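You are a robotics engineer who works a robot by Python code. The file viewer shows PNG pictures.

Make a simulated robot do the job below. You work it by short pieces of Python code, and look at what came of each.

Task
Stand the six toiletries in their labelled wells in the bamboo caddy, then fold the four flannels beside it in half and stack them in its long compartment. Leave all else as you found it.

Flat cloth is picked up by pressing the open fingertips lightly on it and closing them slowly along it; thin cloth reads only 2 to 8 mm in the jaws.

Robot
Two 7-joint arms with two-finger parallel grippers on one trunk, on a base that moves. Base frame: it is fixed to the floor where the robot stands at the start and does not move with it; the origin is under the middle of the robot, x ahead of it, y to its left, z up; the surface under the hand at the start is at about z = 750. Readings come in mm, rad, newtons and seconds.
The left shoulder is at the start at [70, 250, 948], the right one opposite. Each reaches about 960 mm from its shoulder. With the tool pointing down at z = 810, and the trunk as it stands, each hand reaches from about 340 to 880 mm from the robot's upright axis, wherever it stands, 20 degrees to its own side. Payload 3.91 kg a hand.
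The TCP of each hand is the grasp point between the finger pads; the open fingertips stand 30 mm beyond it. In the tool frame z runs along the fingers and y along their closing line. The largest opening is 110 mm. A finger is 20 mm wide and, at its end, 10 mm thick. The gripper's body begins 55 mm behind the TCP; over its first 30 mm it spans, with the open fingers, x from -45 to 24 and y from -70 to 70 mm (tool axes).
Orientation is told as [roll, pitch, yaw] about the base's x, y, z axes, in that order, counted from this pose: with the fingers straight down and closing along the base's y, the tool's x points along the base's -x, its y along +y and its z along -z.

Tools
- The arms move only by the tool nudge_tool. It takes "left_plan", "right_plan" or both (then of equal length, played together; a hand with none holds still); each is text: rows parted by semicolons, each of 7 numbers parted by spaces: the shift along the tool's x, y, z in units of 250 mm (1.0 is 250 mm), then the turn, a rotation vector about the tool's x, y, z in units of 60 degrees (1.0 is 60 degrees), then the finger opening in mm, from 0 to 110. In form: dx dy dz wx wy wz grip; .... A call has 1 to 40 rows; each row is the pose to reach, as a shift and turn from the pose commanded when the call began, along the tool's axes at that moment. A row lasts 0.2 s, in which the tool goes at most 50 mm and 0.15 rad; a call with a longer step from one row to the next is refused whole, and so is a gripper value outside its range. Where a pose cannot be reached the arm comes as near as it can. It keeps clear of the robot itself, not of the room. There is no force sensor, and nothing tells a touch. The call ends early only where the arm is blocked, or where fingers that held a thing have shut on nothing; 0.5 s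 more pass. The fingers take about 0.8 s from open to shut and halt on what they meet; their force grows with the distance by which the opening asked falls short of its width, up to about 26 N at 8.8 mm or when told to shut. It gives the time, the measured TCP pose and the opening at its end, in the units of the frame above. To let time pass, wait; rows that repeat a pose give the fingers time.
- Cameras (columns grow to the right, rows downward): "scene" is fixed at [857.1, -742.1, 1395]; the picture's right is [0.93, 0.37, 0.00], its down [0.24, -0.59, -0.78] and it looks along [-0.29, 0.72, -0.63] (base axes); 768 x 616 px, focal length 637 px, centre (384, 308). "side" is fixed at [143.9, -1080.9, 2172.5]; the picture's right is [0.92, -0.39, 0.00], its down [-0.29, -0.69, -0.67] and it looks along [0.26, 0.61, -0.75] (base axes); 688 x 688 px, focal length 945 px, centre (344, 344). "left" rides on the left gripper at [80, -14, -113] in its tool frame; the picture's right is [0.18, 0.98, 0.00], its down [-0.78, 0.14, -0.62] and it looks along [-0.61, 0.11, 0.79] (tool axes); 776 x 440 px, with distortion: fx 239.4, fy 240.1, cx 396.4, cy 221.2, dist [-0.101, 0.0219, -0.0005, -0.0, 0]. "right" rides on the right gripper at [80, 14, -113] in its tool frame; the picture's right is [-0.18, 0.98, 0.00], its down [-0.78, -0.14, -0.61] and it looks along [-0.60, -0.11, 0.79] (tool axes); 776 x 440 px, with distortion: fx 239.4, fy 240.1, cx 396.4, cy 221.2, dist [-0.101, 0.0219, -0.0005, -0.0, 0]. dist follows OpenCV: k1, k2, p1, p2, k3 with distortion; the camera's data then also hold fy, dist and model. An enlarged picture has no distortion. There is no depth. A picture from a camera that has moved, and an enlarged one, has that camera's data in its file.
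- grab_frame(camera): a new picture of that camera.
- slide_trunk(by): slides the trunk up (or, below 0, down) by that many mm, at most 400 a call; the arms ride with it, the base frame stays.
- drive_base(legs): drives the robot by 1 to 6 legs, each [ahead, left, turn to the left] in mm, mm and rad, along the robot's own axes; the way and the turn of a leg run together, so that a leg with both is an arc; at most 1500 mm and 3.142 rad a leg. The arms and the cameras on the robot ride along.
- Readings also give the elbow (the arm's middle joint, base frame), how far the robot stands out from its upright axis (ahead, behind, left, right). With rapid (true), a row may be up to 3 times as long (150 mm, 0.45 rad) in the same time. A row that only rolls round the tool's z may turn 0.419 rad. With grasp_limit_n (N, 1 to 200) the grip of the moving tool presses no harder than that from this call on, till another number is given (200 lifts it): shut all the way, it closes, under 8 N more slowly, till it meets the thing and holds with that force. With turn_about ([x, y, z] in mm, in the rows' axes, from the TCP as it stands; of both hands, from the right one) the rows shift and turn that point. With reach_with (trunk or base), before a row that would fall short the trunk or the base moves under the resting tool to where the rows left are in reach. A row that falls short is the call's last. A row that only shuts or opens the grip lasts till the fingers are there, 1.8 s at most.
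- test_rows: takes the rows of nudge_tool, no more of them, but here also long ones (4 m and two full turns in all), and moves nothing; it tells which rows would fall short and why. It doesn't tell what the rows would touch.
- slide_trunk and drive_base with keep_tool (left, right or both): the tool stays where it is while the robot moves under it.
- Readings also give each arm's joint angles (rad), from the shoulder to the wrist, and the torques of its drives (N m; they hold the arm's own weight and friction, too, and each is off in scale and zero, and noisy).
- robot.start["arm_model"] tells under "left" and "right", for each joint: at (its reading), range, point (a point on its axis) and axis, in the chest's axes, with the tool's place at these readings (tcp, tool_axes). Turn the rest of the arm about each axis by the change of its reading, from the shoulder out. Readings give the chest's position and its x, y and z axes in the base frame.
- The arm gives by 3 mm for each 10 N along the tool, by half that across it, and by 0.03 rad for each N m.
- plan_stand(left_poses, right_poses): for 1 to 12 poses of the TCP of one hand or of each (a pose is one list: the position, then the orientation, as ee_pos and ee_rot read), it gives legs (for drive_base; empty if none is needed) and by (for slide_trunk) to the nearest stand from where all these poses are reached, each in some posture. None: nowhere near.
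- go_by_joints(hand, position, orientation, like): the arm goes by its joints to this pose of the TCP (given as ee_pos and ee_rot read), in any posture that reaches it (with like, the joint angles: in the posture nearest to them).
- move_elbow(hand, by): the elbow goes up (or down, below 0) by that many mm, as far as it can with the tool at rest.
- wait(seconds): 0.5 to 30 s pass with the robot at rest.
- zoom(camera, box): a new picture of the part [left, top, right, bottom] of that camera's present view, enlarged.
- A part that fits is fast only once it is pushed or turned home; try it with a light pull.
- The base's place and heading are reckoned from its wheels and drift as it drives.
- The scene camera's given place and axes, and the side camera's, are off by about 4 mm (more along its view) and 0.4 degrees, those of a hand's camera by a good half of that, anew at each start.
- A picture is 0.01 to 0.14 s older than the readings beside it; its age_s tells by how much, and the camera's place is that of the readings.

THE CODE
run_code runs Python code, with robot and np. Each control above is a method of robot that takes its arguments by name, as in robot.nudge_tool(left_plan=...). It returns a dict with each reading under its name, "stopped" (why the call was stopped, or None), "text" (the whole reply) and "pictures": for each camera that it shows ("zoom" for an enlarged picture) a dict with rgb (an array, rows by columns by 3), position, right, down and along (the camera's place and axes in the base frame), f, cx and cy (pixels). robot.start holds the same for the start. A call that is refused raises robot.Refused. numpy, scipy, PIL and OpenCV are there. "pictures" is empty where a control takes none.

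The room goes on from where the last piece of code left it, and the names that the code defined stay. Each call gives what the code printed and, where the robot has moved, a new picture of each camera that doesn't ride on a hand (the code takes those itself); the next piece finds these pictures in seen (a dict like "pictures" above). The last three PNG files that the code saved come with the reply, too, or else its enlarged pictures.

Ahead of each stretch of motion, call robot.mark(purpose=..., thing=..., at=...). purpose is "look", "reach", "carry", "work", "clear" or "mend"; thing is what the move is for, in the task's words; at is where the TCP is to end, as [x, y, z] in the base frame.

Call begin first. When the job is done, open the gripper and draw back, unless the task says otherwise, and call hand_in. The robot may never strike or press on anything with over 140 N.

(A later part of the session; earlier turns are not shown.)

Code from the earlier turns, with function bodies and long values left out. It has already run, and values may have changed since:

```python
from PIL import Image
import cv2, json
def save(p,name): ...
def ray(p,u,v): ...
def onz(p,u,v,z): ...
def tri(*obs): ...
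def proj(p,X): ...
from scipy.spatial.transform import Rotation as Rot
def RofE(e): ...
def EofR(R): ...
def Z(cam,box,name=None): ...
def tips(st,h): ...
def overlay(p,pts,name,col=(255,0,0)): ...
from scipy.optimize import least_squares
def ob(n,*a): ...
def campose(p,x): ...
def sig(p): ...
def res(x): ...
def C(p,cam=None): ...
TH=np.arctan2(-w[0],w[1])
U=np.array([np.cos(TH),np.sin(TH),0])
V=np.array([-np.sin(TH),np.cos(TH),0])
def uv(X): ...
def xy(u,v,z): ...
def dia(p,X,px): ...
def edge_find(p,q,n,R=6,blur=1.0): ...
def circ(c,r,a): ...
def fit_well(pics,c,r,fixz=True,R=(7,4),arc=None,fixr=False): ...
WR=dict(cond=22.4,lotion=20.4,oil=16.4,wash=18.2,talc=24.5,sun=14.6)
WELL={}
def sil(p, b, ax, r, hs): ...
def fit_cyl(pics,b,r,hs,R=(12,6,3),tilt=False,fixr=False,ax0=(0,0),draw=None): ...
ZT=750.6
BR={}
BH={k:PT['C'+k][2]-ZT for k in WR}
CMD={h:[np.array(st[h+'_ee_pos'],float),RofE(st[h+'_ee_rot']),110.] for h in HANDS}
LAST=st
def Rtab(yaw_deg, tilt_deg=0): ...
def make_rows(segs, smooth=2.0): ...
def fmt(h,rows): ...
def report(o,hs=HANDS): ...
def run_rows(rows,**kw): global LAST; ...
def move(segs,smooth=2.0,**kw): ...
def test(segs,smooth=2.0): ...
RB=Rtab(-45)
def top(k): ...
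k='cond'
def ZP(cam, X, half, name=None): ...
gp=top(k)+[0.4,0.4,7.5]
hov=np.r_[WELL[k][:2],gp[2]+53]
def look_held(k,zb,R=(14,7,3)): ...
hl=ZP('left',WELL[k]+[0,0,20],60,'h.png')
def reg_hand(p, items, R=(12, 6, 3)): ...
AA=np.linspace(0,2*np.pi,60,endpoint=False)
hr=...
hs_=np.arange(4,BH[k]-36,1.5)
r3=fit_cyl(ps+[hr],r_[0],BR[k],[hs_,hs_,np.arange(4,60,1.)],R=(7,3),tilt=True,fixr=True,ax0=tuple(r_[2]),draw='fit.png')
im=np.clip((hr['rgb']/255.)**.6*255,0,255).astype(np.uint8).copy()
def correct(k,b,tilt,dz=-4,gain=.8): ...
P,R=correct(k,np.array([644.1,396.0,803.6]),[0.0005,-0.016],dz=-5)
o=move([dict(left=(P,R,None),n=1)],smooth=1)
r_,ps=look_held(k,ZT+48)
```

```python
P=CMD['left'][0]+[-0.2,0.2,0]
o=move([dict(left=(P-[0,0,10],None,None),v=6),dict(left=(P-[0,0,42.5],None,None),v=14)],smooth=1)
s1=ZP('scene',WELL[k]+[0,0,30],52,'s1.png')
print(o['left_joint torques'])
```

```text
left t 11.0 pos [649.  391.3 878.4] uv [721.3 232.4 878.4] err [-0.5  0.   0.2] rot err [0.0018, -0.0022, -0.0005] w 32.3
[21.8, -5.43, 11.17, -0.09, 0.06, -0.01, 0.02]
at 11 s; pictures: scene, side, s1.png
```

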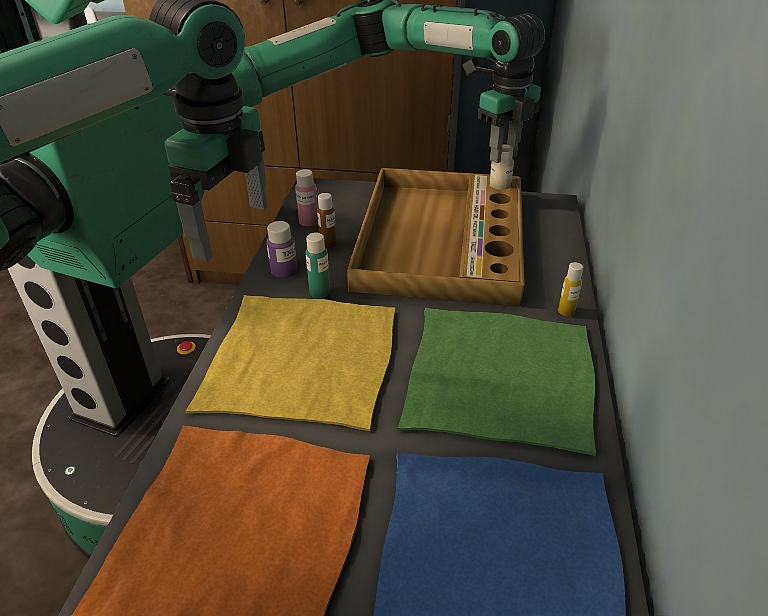

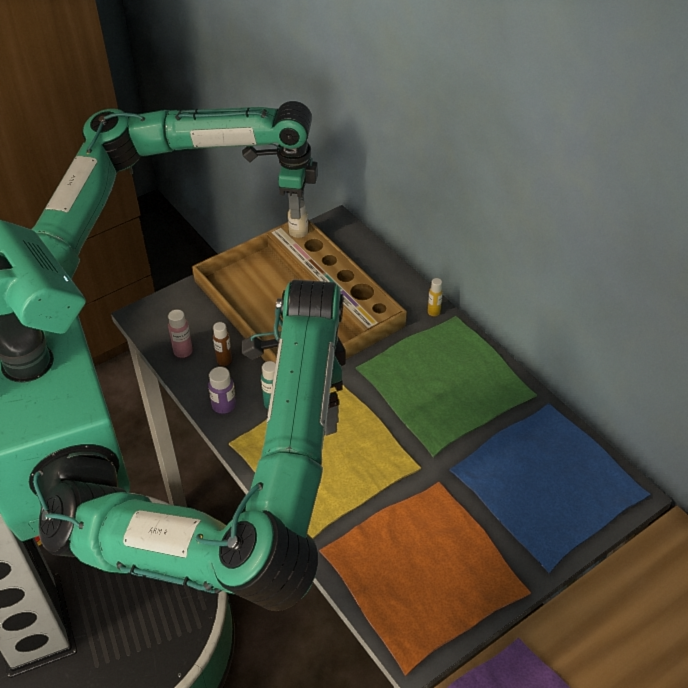

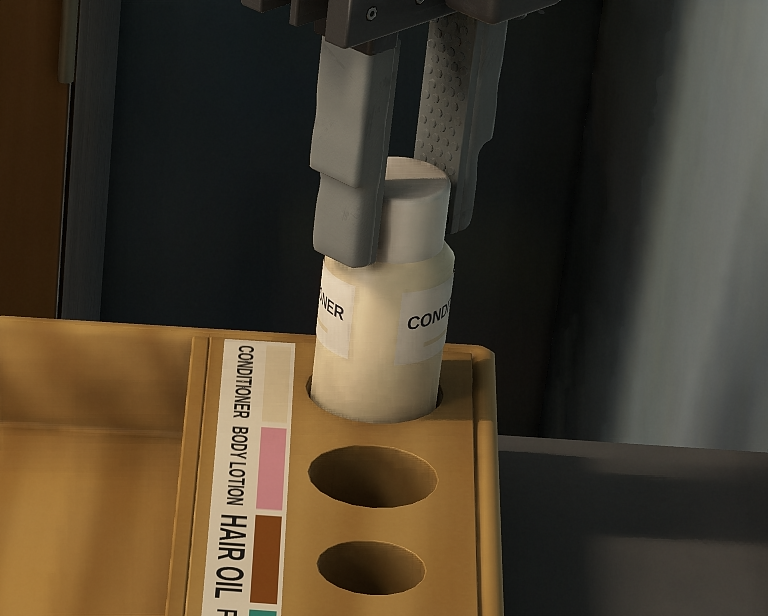

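```python
CAPD=dict(cond=33,lotion=30,oil=24,wash=27,talc=37,sun=20.5)
OFF=np.array([2.7,-1.5,0]);QW=Rot.from_rotvec([-0.011,0,0]).as_matrix()
def grip(h,g,**kw):
    hs=[h] if isinstance(h,str) else h
    return run_rows({h:np.array([np.r_[CMD[h][0],0,0,0,g]]) for h in hs},**kw)
NAME=dict(cond='conditioner',lotion='body lotion',oil='hair oil',wash='face wash',talc='talc',sun='sun cream')
def release(k,rise=36):
    P=CMD['left'][0].copy();g=CAPD[k]+14
    robot.mark(purpose='clear',thing=NAME[k]+' bottle',at=(P+[0,0,rise]-U*12).round().tolist())
    return move([dict(left=(P,None,g),n=2),dict(left=(P+[0,0,rise-8],None,g),v=30),dict(left=(P+[0,0,rise]-U*12,None,g),v=30)],smooth=1)
def fetch(k,off=(0.4,0.4,7.5),R=None,zfly=908):
    gp=top(k)+off;g=CAPD[k]+24;P=CMD['left'][0];d=np.r_[(P-gp)[:2],0];d/=np.linalg.norm(d)
    robot.mark(purpose='reach',thing=NAME[k]+' bottle',at=gp.round().tolist())
    a=P-d*40;a[2]=max(zfly,P[2]);b=gp+d*40;b[2]=max(zfly,gp[2]+46)
    return move([dict(left=(a,None,None)),dict(left=(b,RB if R is None else R,g)),dict(left=(gp+[0,0,40],None,g),v=35),dict(left=(gp,None,g),v=22)])
def carry(k,R=None,zb=802.):
    gp=CMD['left'][0].copy();hov=np.r_[WELL[k][:2],gp[2]+zb-ZT]+OFF
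    robot.mark(purpose='carry',thing=NAME[k]+' bottle',at=(hov-[0,0,zb-757]).round().tolist())
    R=QW@(RB if R is None else R)
    return move([dict(left=(gp+[0,0,50],None,None),v=35),dict(left=(gp+U*40+[0,0,78],None,None),v=40),dict(left=(hov-U*35+[0,0,24],R,None)),dict(left=(hov+[0,0,10],None,None),v=30),dict(left=(hov,None,None),v=14)])
release('cond')
k='lotion'
fetch(k)
hl=ZP('left',top(k)-[0,0,20],70);overlay(hl,circ(top(k),CAPD[k]/2,AA[::3]),'h.png')
o=grip('left',0);assert abs(o['left_gripper_width']-CAPD[k])<4
carry(k)
r_,ps=look_held(k,802)
```

```text
left t 12.6 pos [637.6 388.5 915.1] uv [709.6 232.3 915.1] err [-0.2 -0.   0.9] rot err [0.0004, -0.0025, 0.0005] w 47.3
left t 15.5 pos [322.  191.9 863.5] uv [357.4 113.1 863.5] err [-1.1 -1.   0.9] rot err [0.0028, 0.0007, 0.0035] w 54.3
left t 17.3 pos [322.1 191.8 863.1] uv [357.4 113.  863.1] err [-1.  -1.1  0.5] rot err [0.0055, 0.0013, 0.0035] w 29.3
left t 20.5 pos [662.2 335.  914.6] uv [721.3 174.6 914.6] err [-0.7  0.2  0.6] rot err [0.0007, 0.0005, 0.0015] w 29.5
bottle bottom [660.31, 337.2, 802.0] tilt [-0.007, -0.0072] res 0.22 to well [-0.11, -0.89, -6.42]
at 21 s; pictures: scene, side, h.png, fit.png
```

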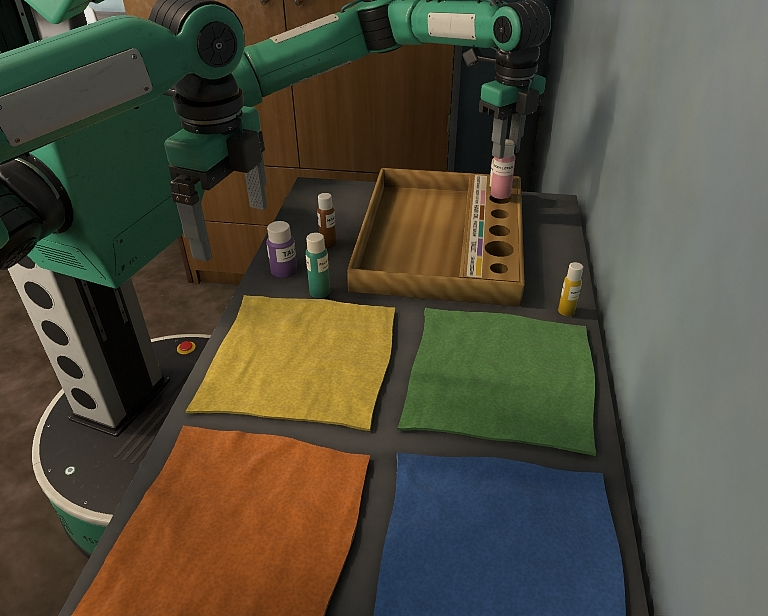

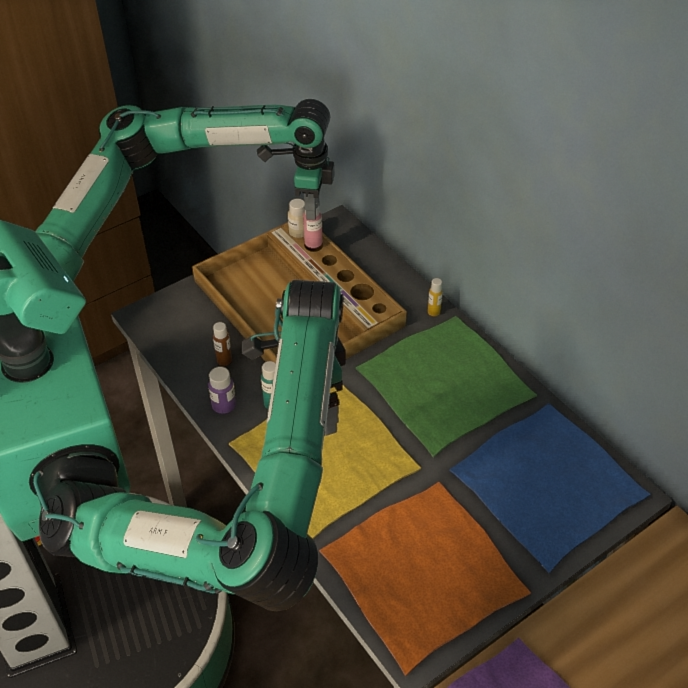

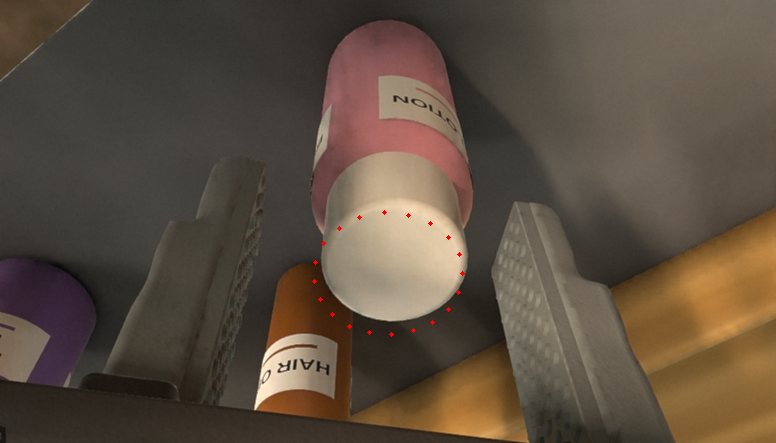

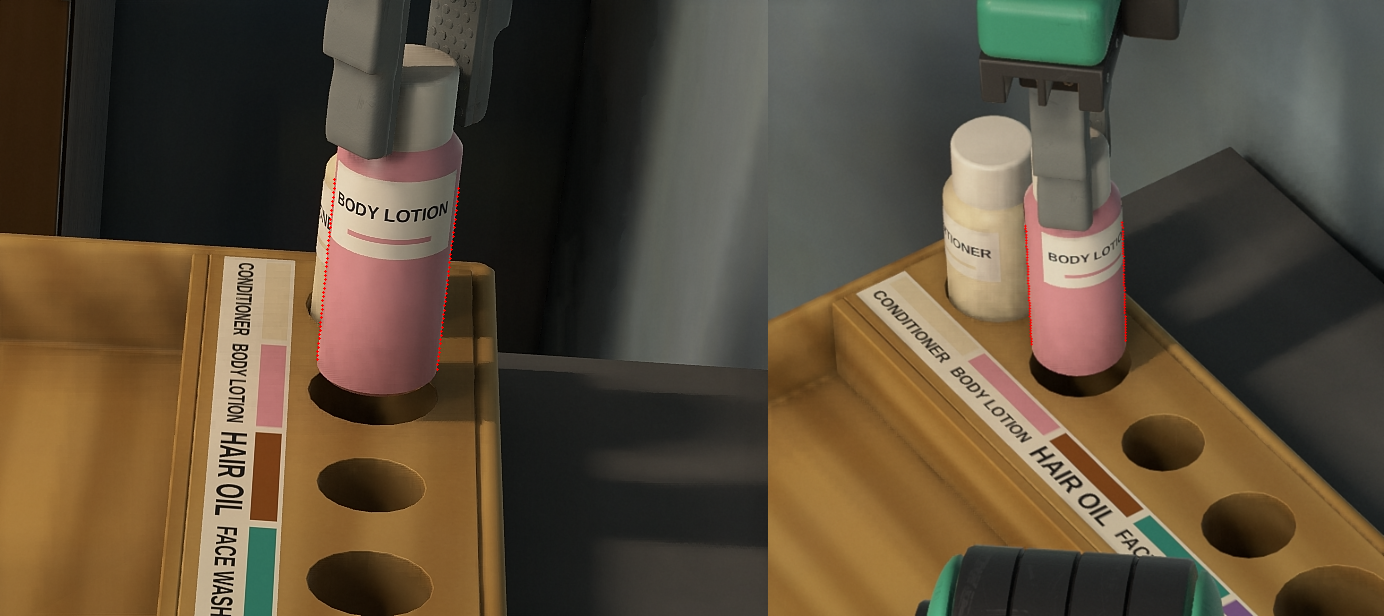

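```python
def insert(k,r):
    P,R=correct(k,r[0],r[2],dz=-3,gain=.6)
    o=move([dict(left=(P,R,None),n=1.5),dict(left=(P-[0,0,9],None,None),v=6),dict(left=(P-[0,0,r[0][2]-3-756],None,None),v=14)],smooth=1)
    ZP('scene',WELL[k]+[0,0,30],52,'s1.png');print(o['left_joint torques']);return o
o=insert(k,r_)
```

```text
left t 22.4 pos [662.4 334.2 868.6] uv [721.3 173.8 868.6] err [-0.9 -0.2  0.6] rot err [0.0047, -0.0023, -0.0005] w 29.5
[23.74, -3.85, 11.14, -0.71, 0.03, -0.19, 0.13]
at 22 s; pictures: scene, side, s1.png
```

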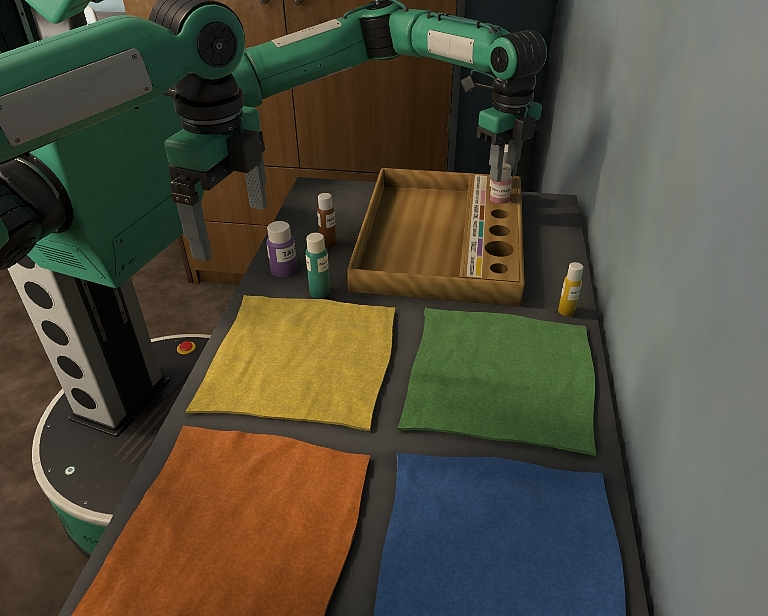

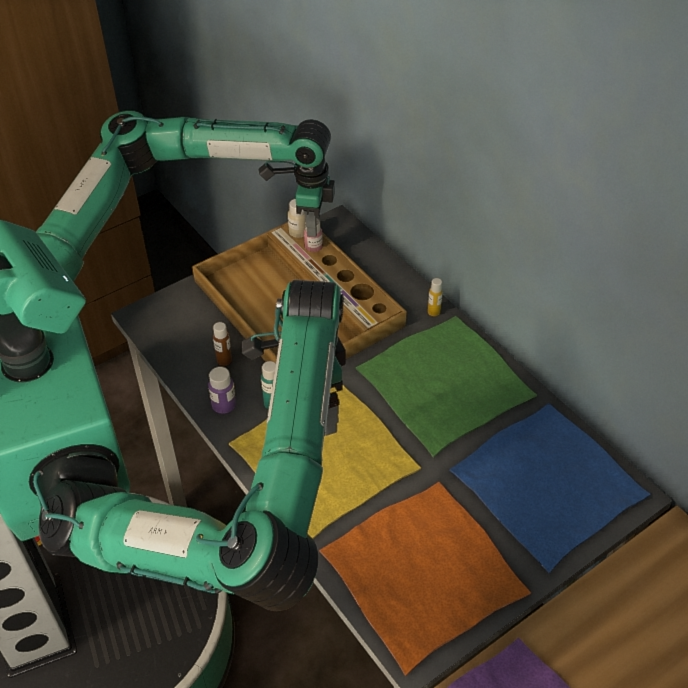

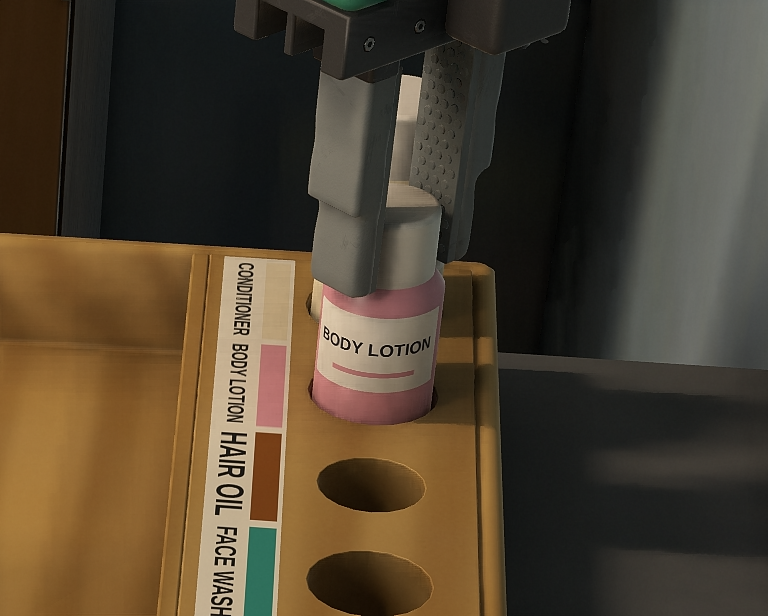

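```python
OFF=np.array([2.9,-2.0,0])
release('lotion')
k='oil'
fetch(k,off=(1.5,0.8,7.5))
hl=ZP('left',top(k)-[0,0,20],70);overlay(hl,circ(top(k),CAPD[k]/2,AA[::3]),'h.png')
o=grip('left',0);assert abs(o['left_gripper_width']-CAPD[k])<4
OFF=np.array([3.4,-2.3,0])
carry(k)
r_,ps=look_held(k,802)
```

```text
left t 24.0 pos [650.8 331.2 905.1] uv [709.3 173.5 905.1] err [-0.8 -0.5  1.1] rot err [0.0038, -0.0018, 0.0015] w 44.4
left t 26.9 pos [391.9 136.4 858.7] uv [412.7  43.1 858.7] err [-0.8 -0.7  0.9] rot err [0.0, 0.0, 0.0035] w 47.5
left t 28.9 pos [392.4 135.9 858.9] uv [413.1  42.5 858.9] err [-0.3 -1.2  1.1] rot err [0.0038, 0.0024, 0.0035] w 22.9
left t 31.9 pos [676.4 277.5 910.4] uv [722.  115.4 910.4] err [-0.4 -0.2  1.2] rot err [-0.0001, 0.001, -0.0005] w 22.9
bottle bottom [673.71, 279.36, 802.0] tilt [0.0032, 0.0223] res 0.61 to well [-0.27, 0.64, -6.44]
at 32 s; pictures: scene, side, h.png, fit.png
```

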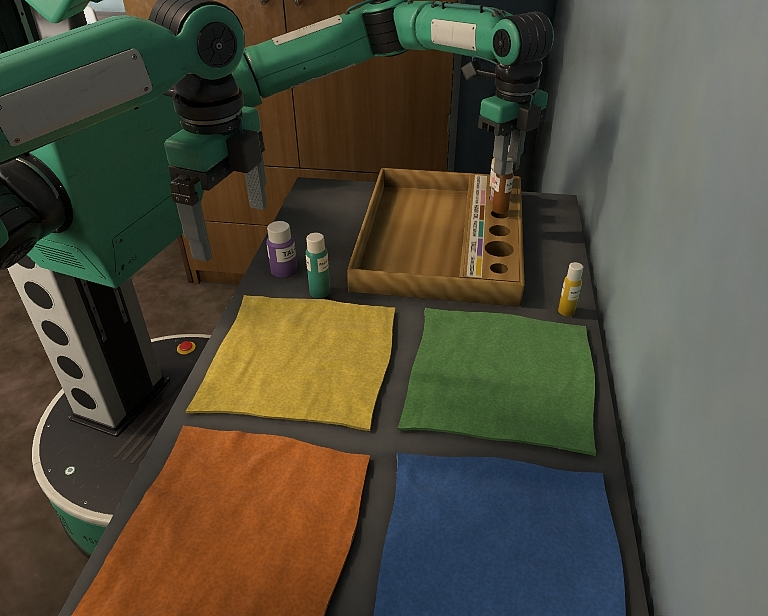

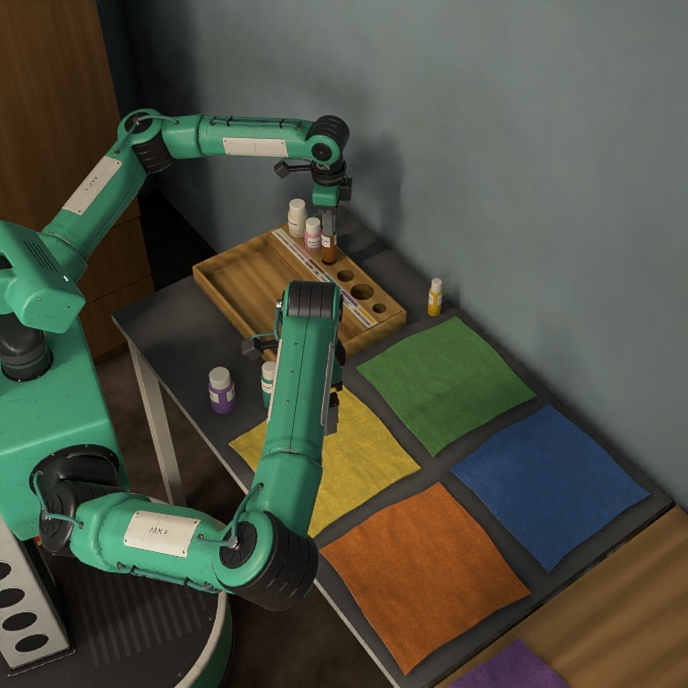

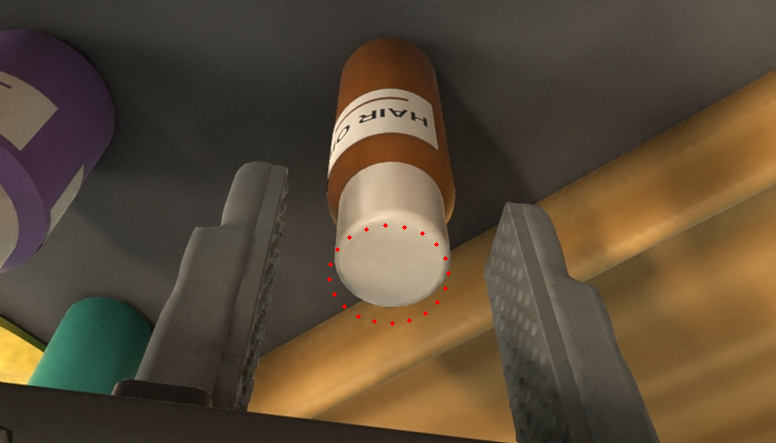

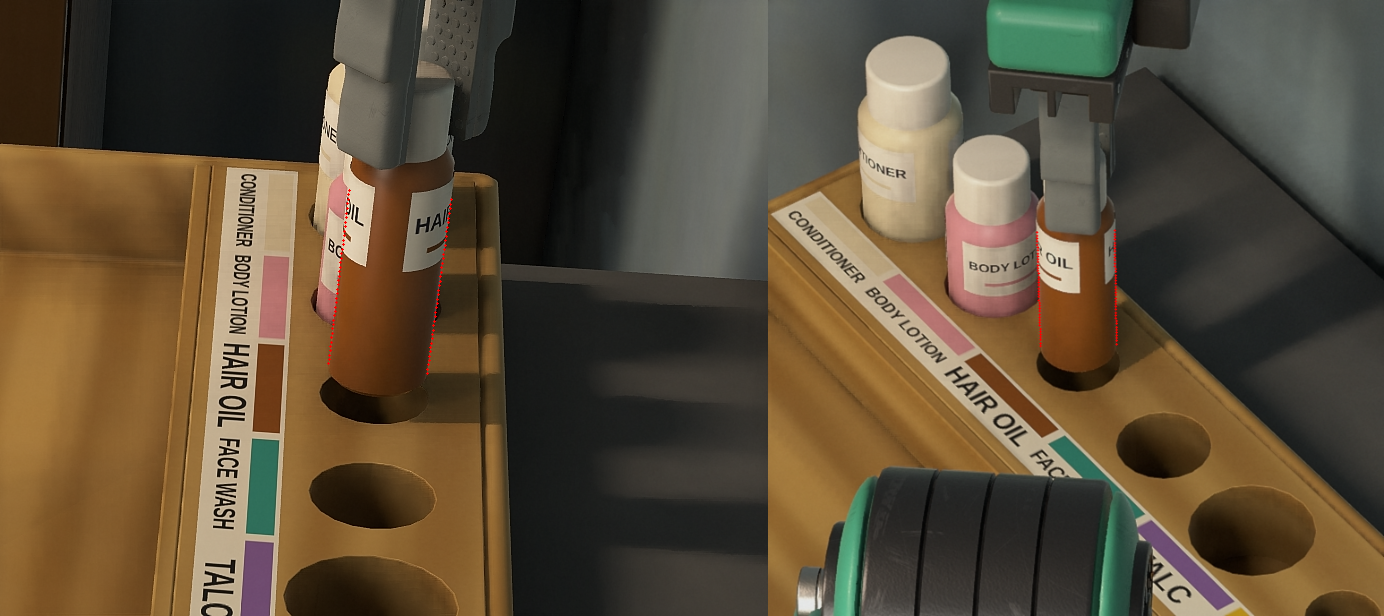

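```python
ORDER=['cond','lotion','oil','wash','talc','sun']
def look3(k,r0,ps,items=None,half=65):
    i=ORDER.index(k)
    hl=ZP('left',WELL[k]+[0,0,15]-V*20,half)
    if items is None:
        items=[(k,TH+np.radians(np.linspace(165,235,14)))]
        if i<5: items.append((ORDER[i+1],TH+np.radians(np.linspace(100,300,40))))
        if i<4: items.append((ORDER[i+2],AA))
    hr,hx=reg_hand(hl,items)
    hs_=np.arange(4,BH[k]-36,1.5)
    r=fit_cyl(ps+[hr],r0[0],BR[k],[hs_,hs_,np.arange(4,BH[k]-50,1.)],R=(7,3),tilt=True,fixr=False,draw='fit.png')
    print('3 views',r[0].round(2).tolist(),'r',round(r[1],2),'tilt',r[2].round(4).tolist(),'res',round(r[3],2),'to well',(WELL[k]-r[0]).round(2).tolist())
    overlay(hr,np.concatenate([circ(WELL[n],WR[n],AA[::2]) for n in ORDER[i:]]+[circ(r[0],BR[k]-1,AA[::2])]),'h.png')
    return r
r3=look3(k,r_,ps)
```

```text
hand reg [-1.94, 2.47, 3.2] [0.0022, -0.0091, 0.0012] res 0.21
3 views [673.86, 279.75, 802.0] r 15.07 tilt [-0.0016, 0.0035] res 0.52 to well [-0.42, 0.25, -6.44]
at 32 s; pictures: h.png
```

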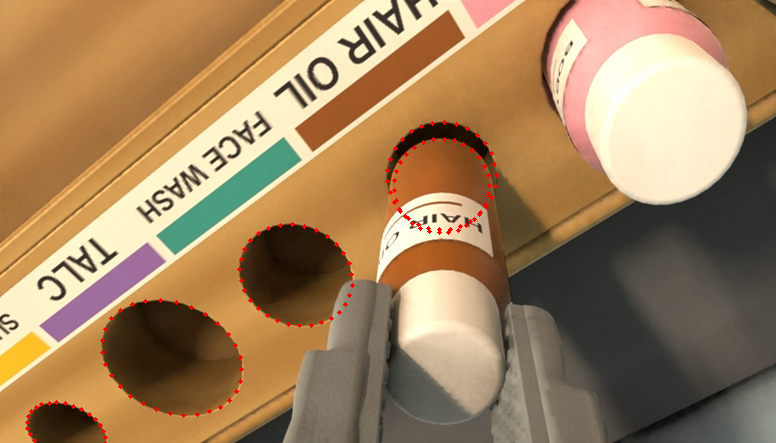

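```python
o=insert(k,r3)
```

```text
left t 33.8 pos [675.9 277.8 864.2] uv [721.5 115.8 864.2] err [-0.6  0.1  1. ] rot err [-0.0053, 0.0008, 0.0015] w 22.9
[23.57, -4.21, 10.8, -0.61, 0.01, -0.02, 0.15]
at 34 s; pictures: scene, side, s1.png
```

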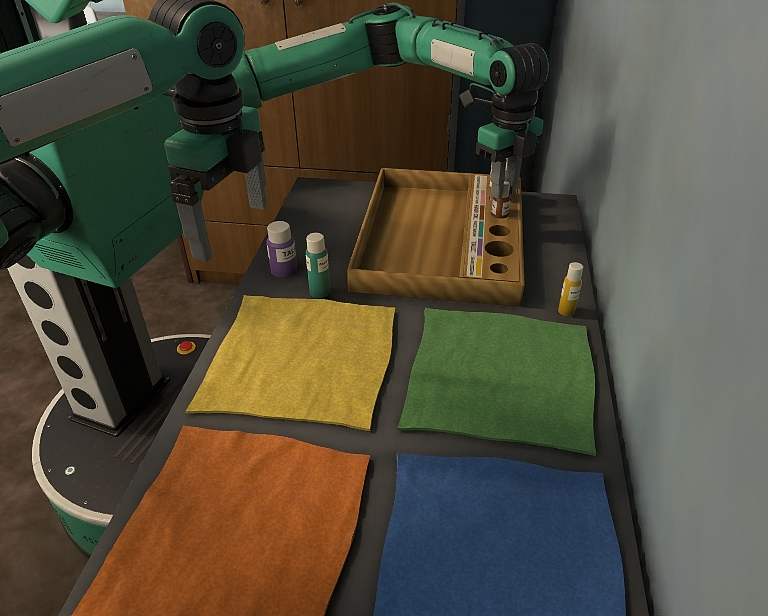

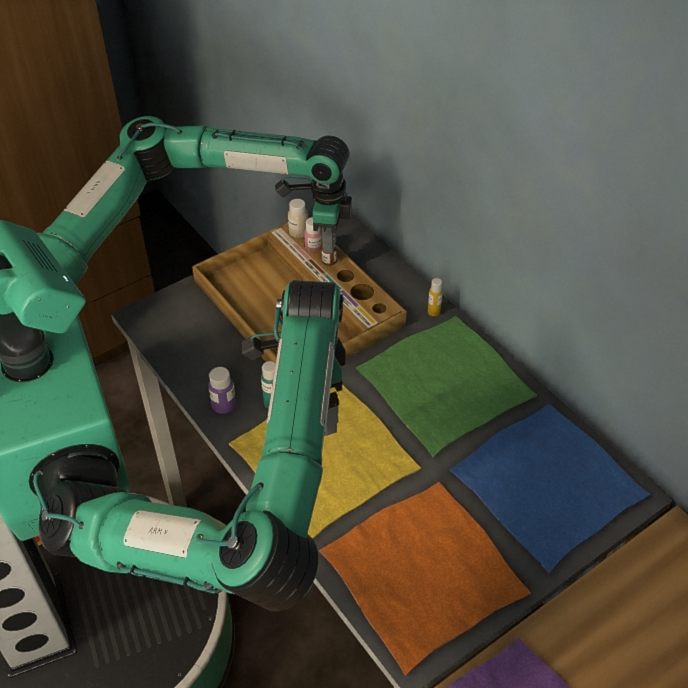

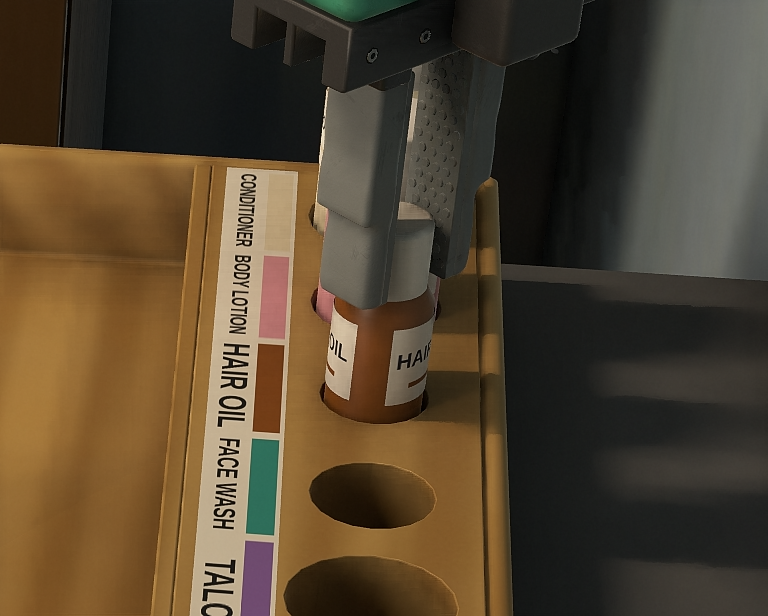

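```python
k='wash'
t=test([dict(left=(CMD['left'][0]+[0,0,45],RB,50)),dict(left=(top(k)+[0,0,55],RB,50)),dict(left=(top(k)+[0,0,7],RB,50)),dict(left=(top(k)+[0,0,60],RB,50)),dict(left=(top(k)+U*40+[0,0,88],RB,50))])
assert 'every row' in t['text']
release('oil')
fetch(k,off=(1.0,1.0,7.5))
hl=ZP('left',top(k)-[0,0,20],70);overlay(hl,circ(top(k),CAPD[k]/2,AA[::3]),'h0.png')
o=grip('left',0);assert abs(o['left_gripper_width']-CAPD[k])<4
OFF=np.array([2.7,-1.9,0])
carry(k)
r_,ps=look_held(k,802)
r3=look3(k,r_,ps)
```

```text
15 rows: every row is in reach
left t 35.4 pos [664.  274.3 900.4] uv [709.1 115.1 900.4] err [-0.8 -0.7  1.2] rot err [-0.0025, 0.0014, 0.0015] w 37.8
left t 38.9 pos [443.2  -0.6 867.8] uv [ 431.3 -102.   867.8] err [-0.2 -0.1  1. ] rot err [-0.0026, 0.0016, 0.0025] w 50.8
left t 41.0 pos [443.3  -0.5 867.6] uv [ 431.4 -101.9  867.6] err [-0.1  0.   0.8] rot err [0.0026, 0.0043, 0.0015] w 26.4
left t 44.5 pos [688.7 222.  919.3] uv [721.2  58.5 919.3] err [-0.8  0.2  1.1] rot err [-0.001, 0.0015, 0.0015] w 26.2
bottle bottom [686.27, 221.58, 802.0] tilt [0.0163, 0.0278] res 0.45 to well [0.5, 2.1, -6.45]
hand reg [-1.08, 3.12, 3.64] [0.0004, -0.003, 0.0005] res 0.23
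3 views [686.37, 222.23, 802.0] r 17.03 tilt [0.0172, 0.0254] res 0.43 to well [0.4, 1.45, -6.45]
at 45 s; pictures: scene, side, h0.png, h.png
```

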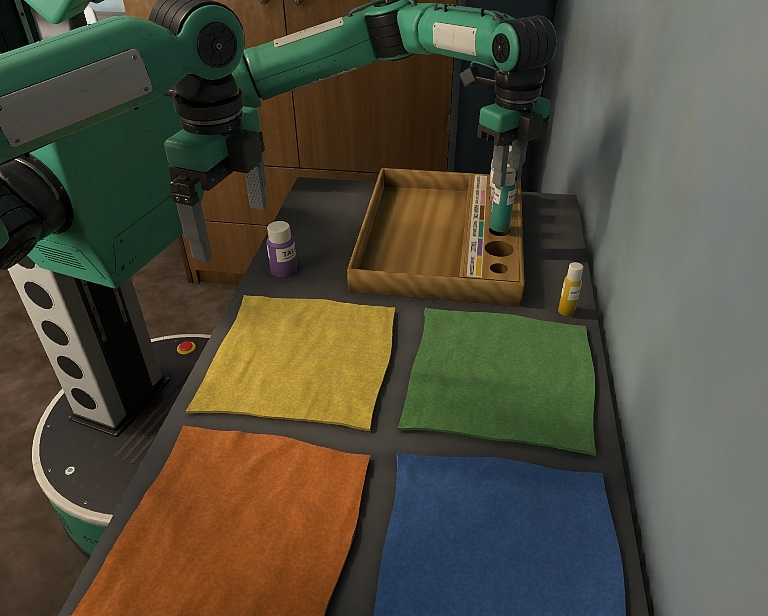

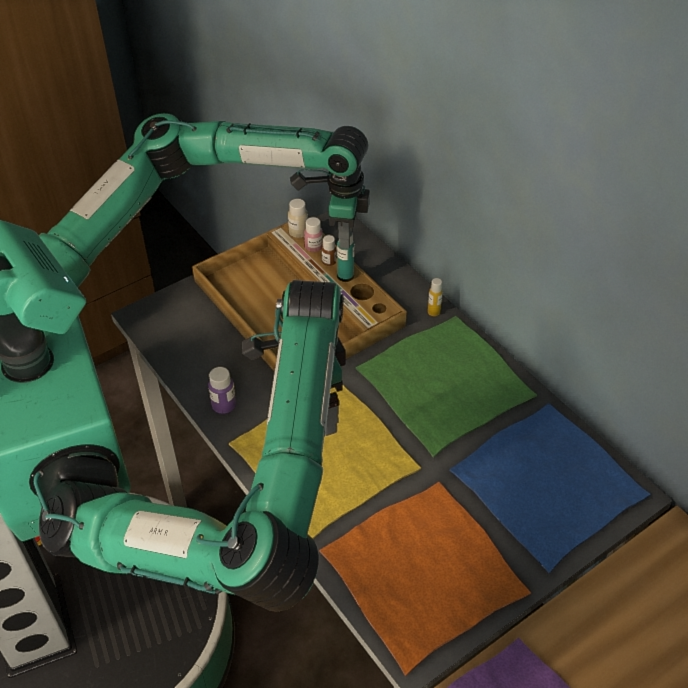

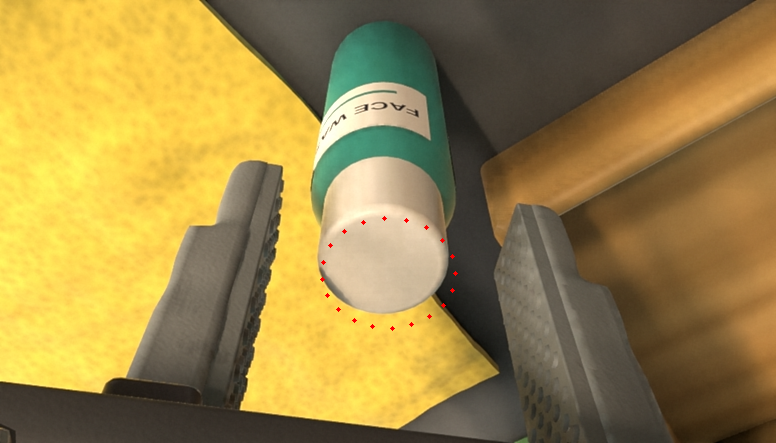

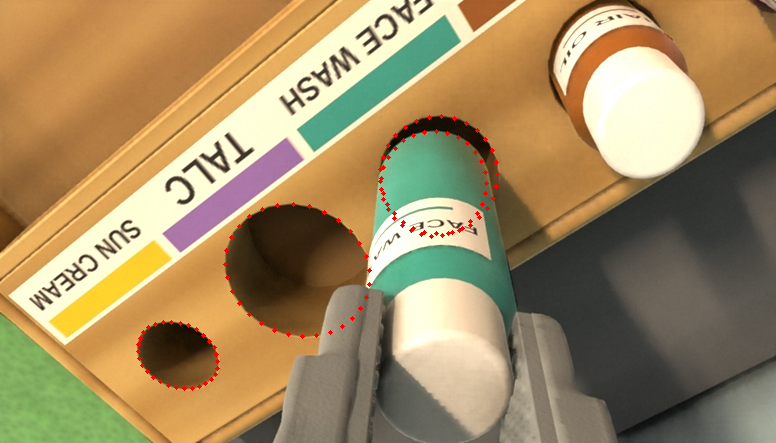

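```python
P,R=correct(k,r3[0],r3[2],dz=-3,gain=.85)
o=move([dict(left=(P,R,None),n=1)],smooth=1)
r_,ps=look_held(k,799);r3=look3(k,r_,ps)
def seat(k,r):
    d=WELL[k]-r[0];P=CMD['left'][0]+[d[0],d[1],0]
    o=move([dict(left=(P-[0,0,1.5],None,None),n=1),dict(left=(P-[0,0,9],None,None),v=6),dict(left=(P-[0,0,r[0][2]-756],None,None),v=14)],smooth=1)
    ZP('scene',WELL[k]+[0,0,30],52,'s1.png');print(o['left_joint torques']);return o
if np.linalg.norm((WELL[k]-r3[0])[:2])<1.0: seat(k,r3)
```

```text
left t 45.3 pos [686.9 220.8 916.7] uv [719.2  57.8 916.7] err [-1.3  0.1  1.5] rot err [0.0008, -0.003, 0.0017] w 26.2
bottle bottom [686.7, 223.35, 799.0] tilt [-0.0049, -0.0041] res 0.4 to well [0.07, 0.32, -3.45]
hand reg [-1.45, 2.91, 3.72] [0.0009, -0.0077, 0.0003] res 0.18
3 views [686.72, 223.78, 799.0] r 17.04 tilt [-0.0014, 0.0012] res 0.45 to well [0.05, -0.1, -3.45]
left t 47.0 pos [687.  220.3 873.6] uv [719.2  57.3 873.6] err [-1.2 -0.3  1.4] rot err [-0.0009, -0.002, -0.0003] w 26.2
[24.66, -2.08, 11.06, -1.21, -0.01, -0.04, 0.1]
at 47 s; pictures: scene, side, h.png, s1.png
```

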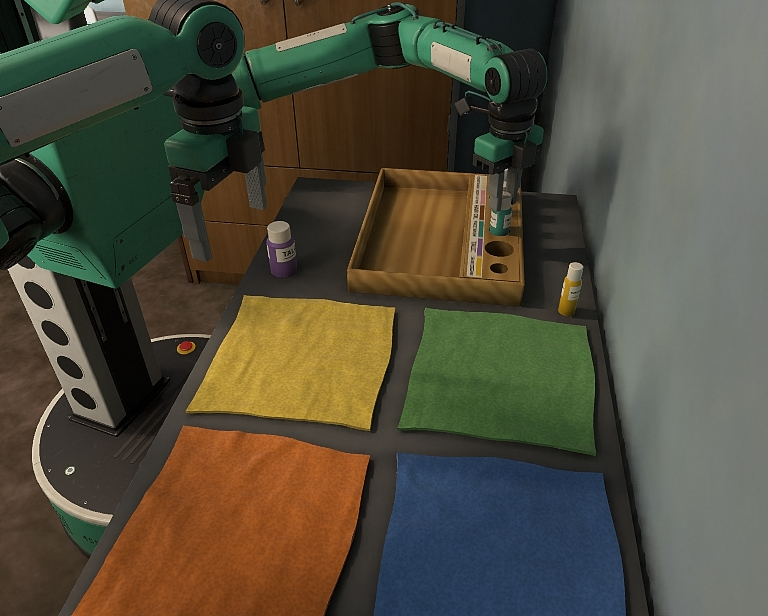

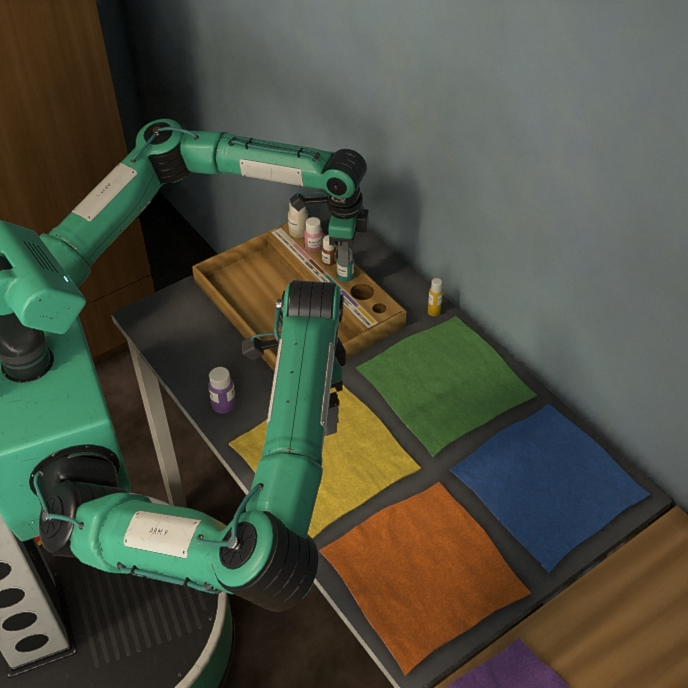

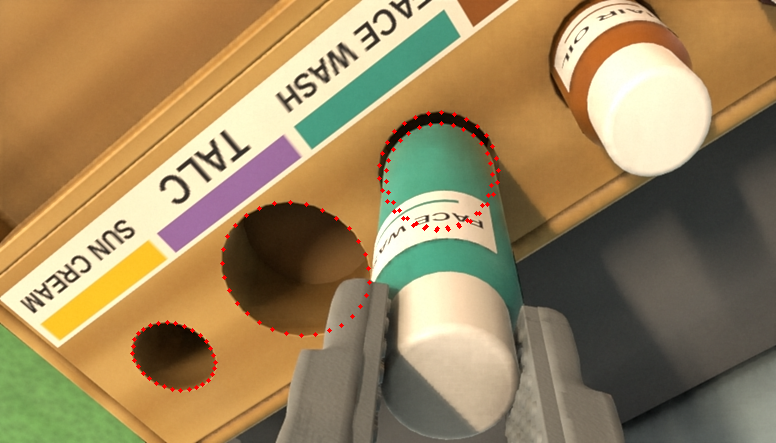

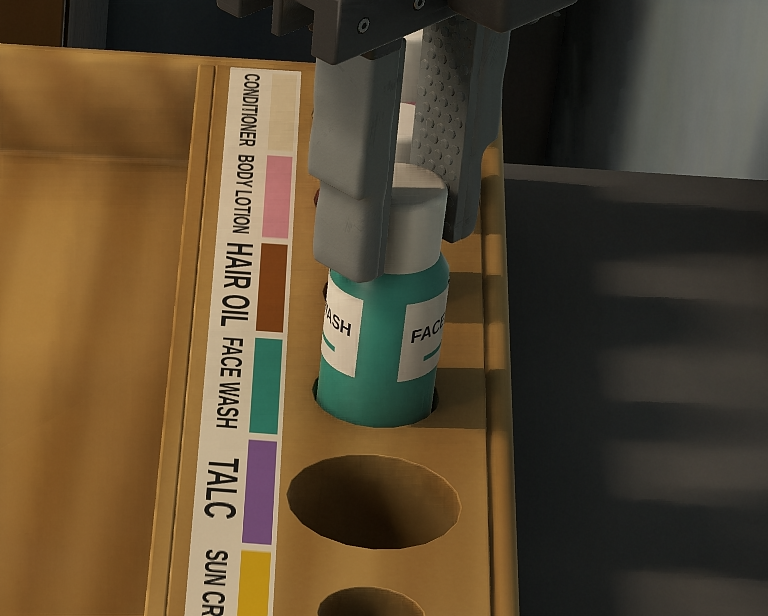

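```python
k='talc'
t=test([dict(left=(CMD['left'][0]+[0,0,40],RB,50)),dict(left=(top(k)+[0,0,60],RB,50)),dict(left=(top(k)+[0,0,7],RB,50)),dict(left=(top(k)+[0,0,60],RB,50)),dict(left=(top(k)+U*40+[0,0,88],RB,50)),dict(left=(WELL[k]+[0,0,130],RB,50)),dict(left=(WELL[k]+[0,0,58],RB,50))])
assert 'every row' in t['text']
release('wash')
fetch(k,off=(0.3,0.0,7.0))
hl=ZP('left',top(k)-[0,0,20],70);overlay(hl,circ(top(k),CAPD[k]/2,AA[::3]),'h0.png')
o=grip('left',0);assert abs(o['left_gripper_width']-CAPD[k])<4
OFF=np.array([1.8,-2.9,0]);QW=Rot.from_rotvec([-0.007,0,0]).as_matrix()
carry(k)
r_,ps=look_held(k,802)
r3=look3(k,r_,ps)
```

```text
25 rows: every row is in reach
left t 48.7 pos [675.3 217.2 909.7] uv [707.1  56.9 909.7] err [-1.2 -0.7  1.5] rot err [0.0002, -0.0003, -0.0003] w 41.1
left t 52.3 pos [355.5  31.8 848.5] uv [353.3 -50.4 848.5] err [-1.1 -0.1  0.7] rot err [0.0032, -0.0043, 0.0035] w 61.2
left t 54.3 pos [356.3  31.5 849. ] uv [354.1 -50.9 849. ] err [-0.3 -0.4  1.2] rot err [-0.0007, 0.0028, 0.0035] w 35.9
left t 57.6 pos [701.7 164.6 899.9] uv [720.7  -0.3 899.9] err [-0.1  0.2  0.7] rot err [0.0034, -0.0001, 0.0015] w 35.9
bottle bottom [699.31, 168.35, 802.0] tilt [-0.0, -0.0107] res 0.27 to well [0.68, -1.02, -6.49]
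hand reg [-3.63, 3.29, 5.51] [0.0002, -0.0002, 0.049] res 0.22
3 views [699.29, 168.22, 802.0] r 23.12 tilt [0.0015, 0.0035] res 0.3 to well [0.7, -0.88, -6.49]
at 58 s; pictures: scene, side, h0.png, h.png
```

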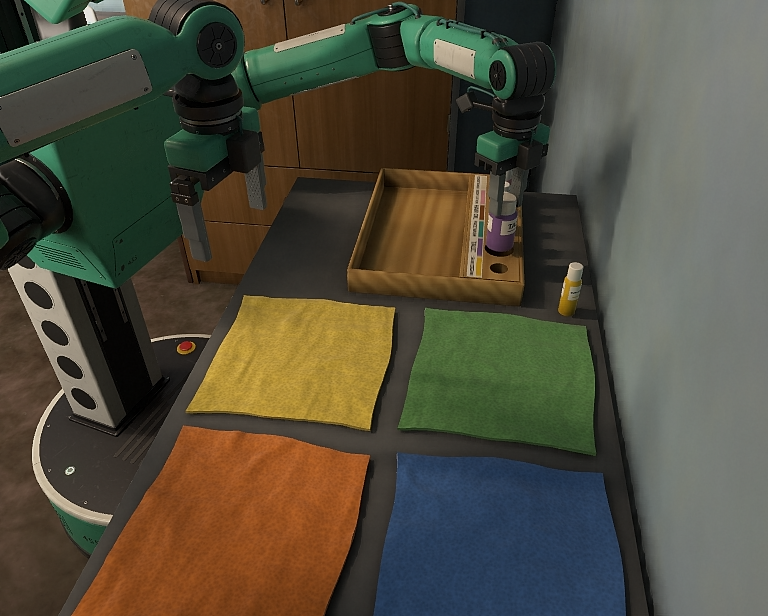

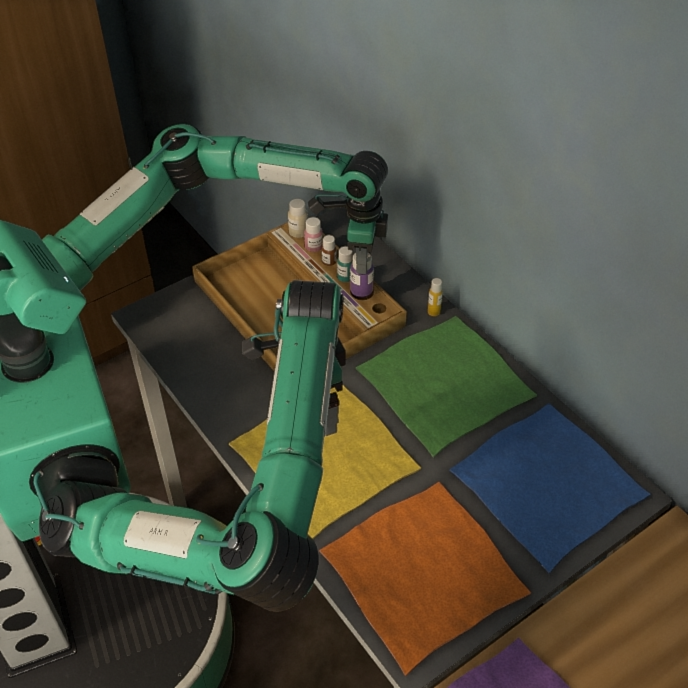

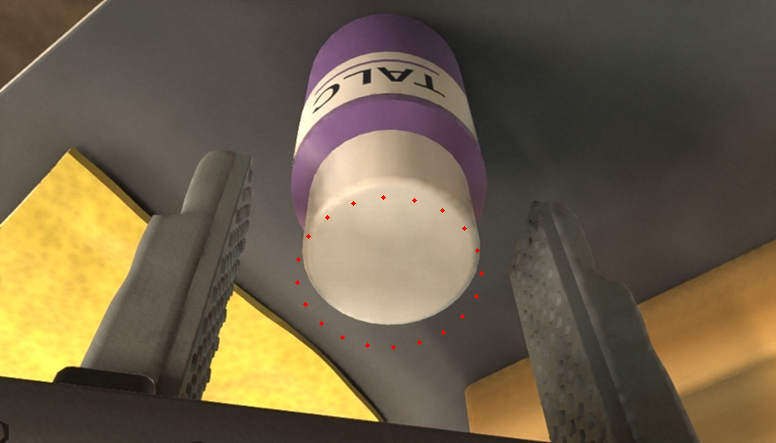

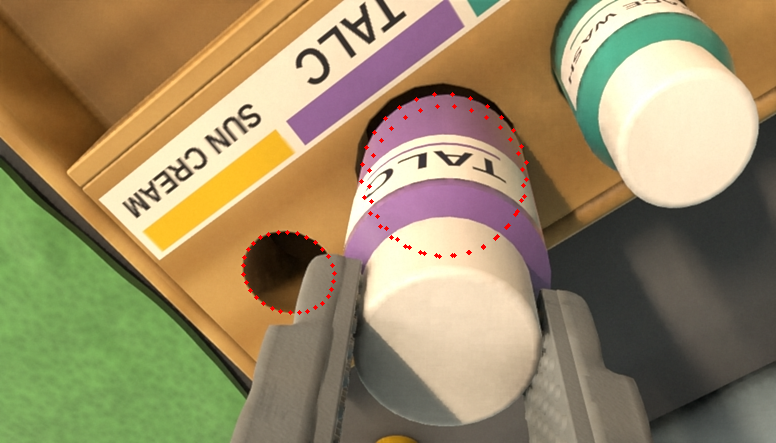

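```python
_reg=reg_hand
def reg_hand(p,items):
    q=dict(p);q['position']=p['position']+[-1.2,3.1,3.6]
    return _reg(q,items,R=(5,3))
r3=look3(k,r_,ps)
```

```text
hand reg [0.61, 0.49, 1.01] [-0.0002, -0.0007, 0.0005] res 0.18
3 views [699.38, 168.77, 802.0] r 23.1 tilt [0.0002, -0.0009] res 0.46 to well [0.61, -1.44, -6.49]
at 58 s; pictures: h.png
```

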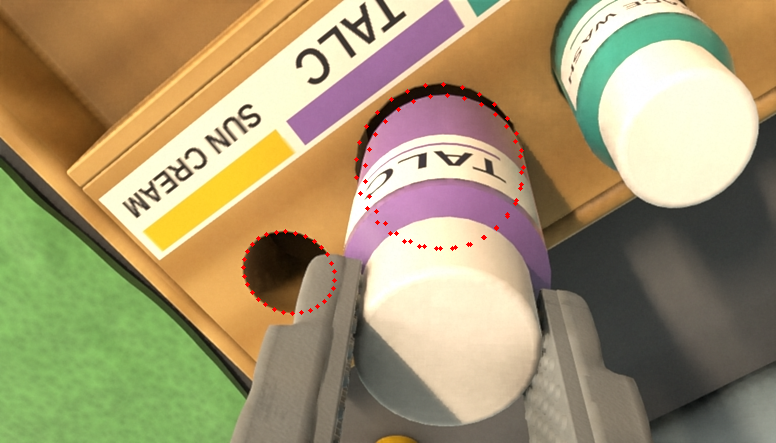

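```python
o=insert(k,(np.array([699.1,168.6,802.]),23.1,np.array([0,-0.002])))
RS=Rtab(0,16)
t=test([dict(left=(CMD['left'][0]+[0,0,40],RB,50)),dict(left=(top('sun')+[0,0,55]-U*12,RS,44)),dict(left=(top('sun')+[0,0,10]-U*4,RS,44)),dict(left=(top('sun')+[0,0,85]-U*10,RS,44)),dict(left=(WELL['sun']+[0,0,120],RS,44)),dict(left=(WELL['sun']+[0,0,58],RS,44))])
```

```text
left t 59.4 pos [702.4 163.3 854.5] uv [721.1  -1.8 854.5] err [-0.3  0.   1.3] rot err [0.0029, 0.0009, 0.0015] w 35.9
[25.53, -2.09, 10.61, -0.51, -0.08, -0.09, 0.1]
16 rows: every row is in reach
at 59 s; pictures: scene, side, s1.png
```

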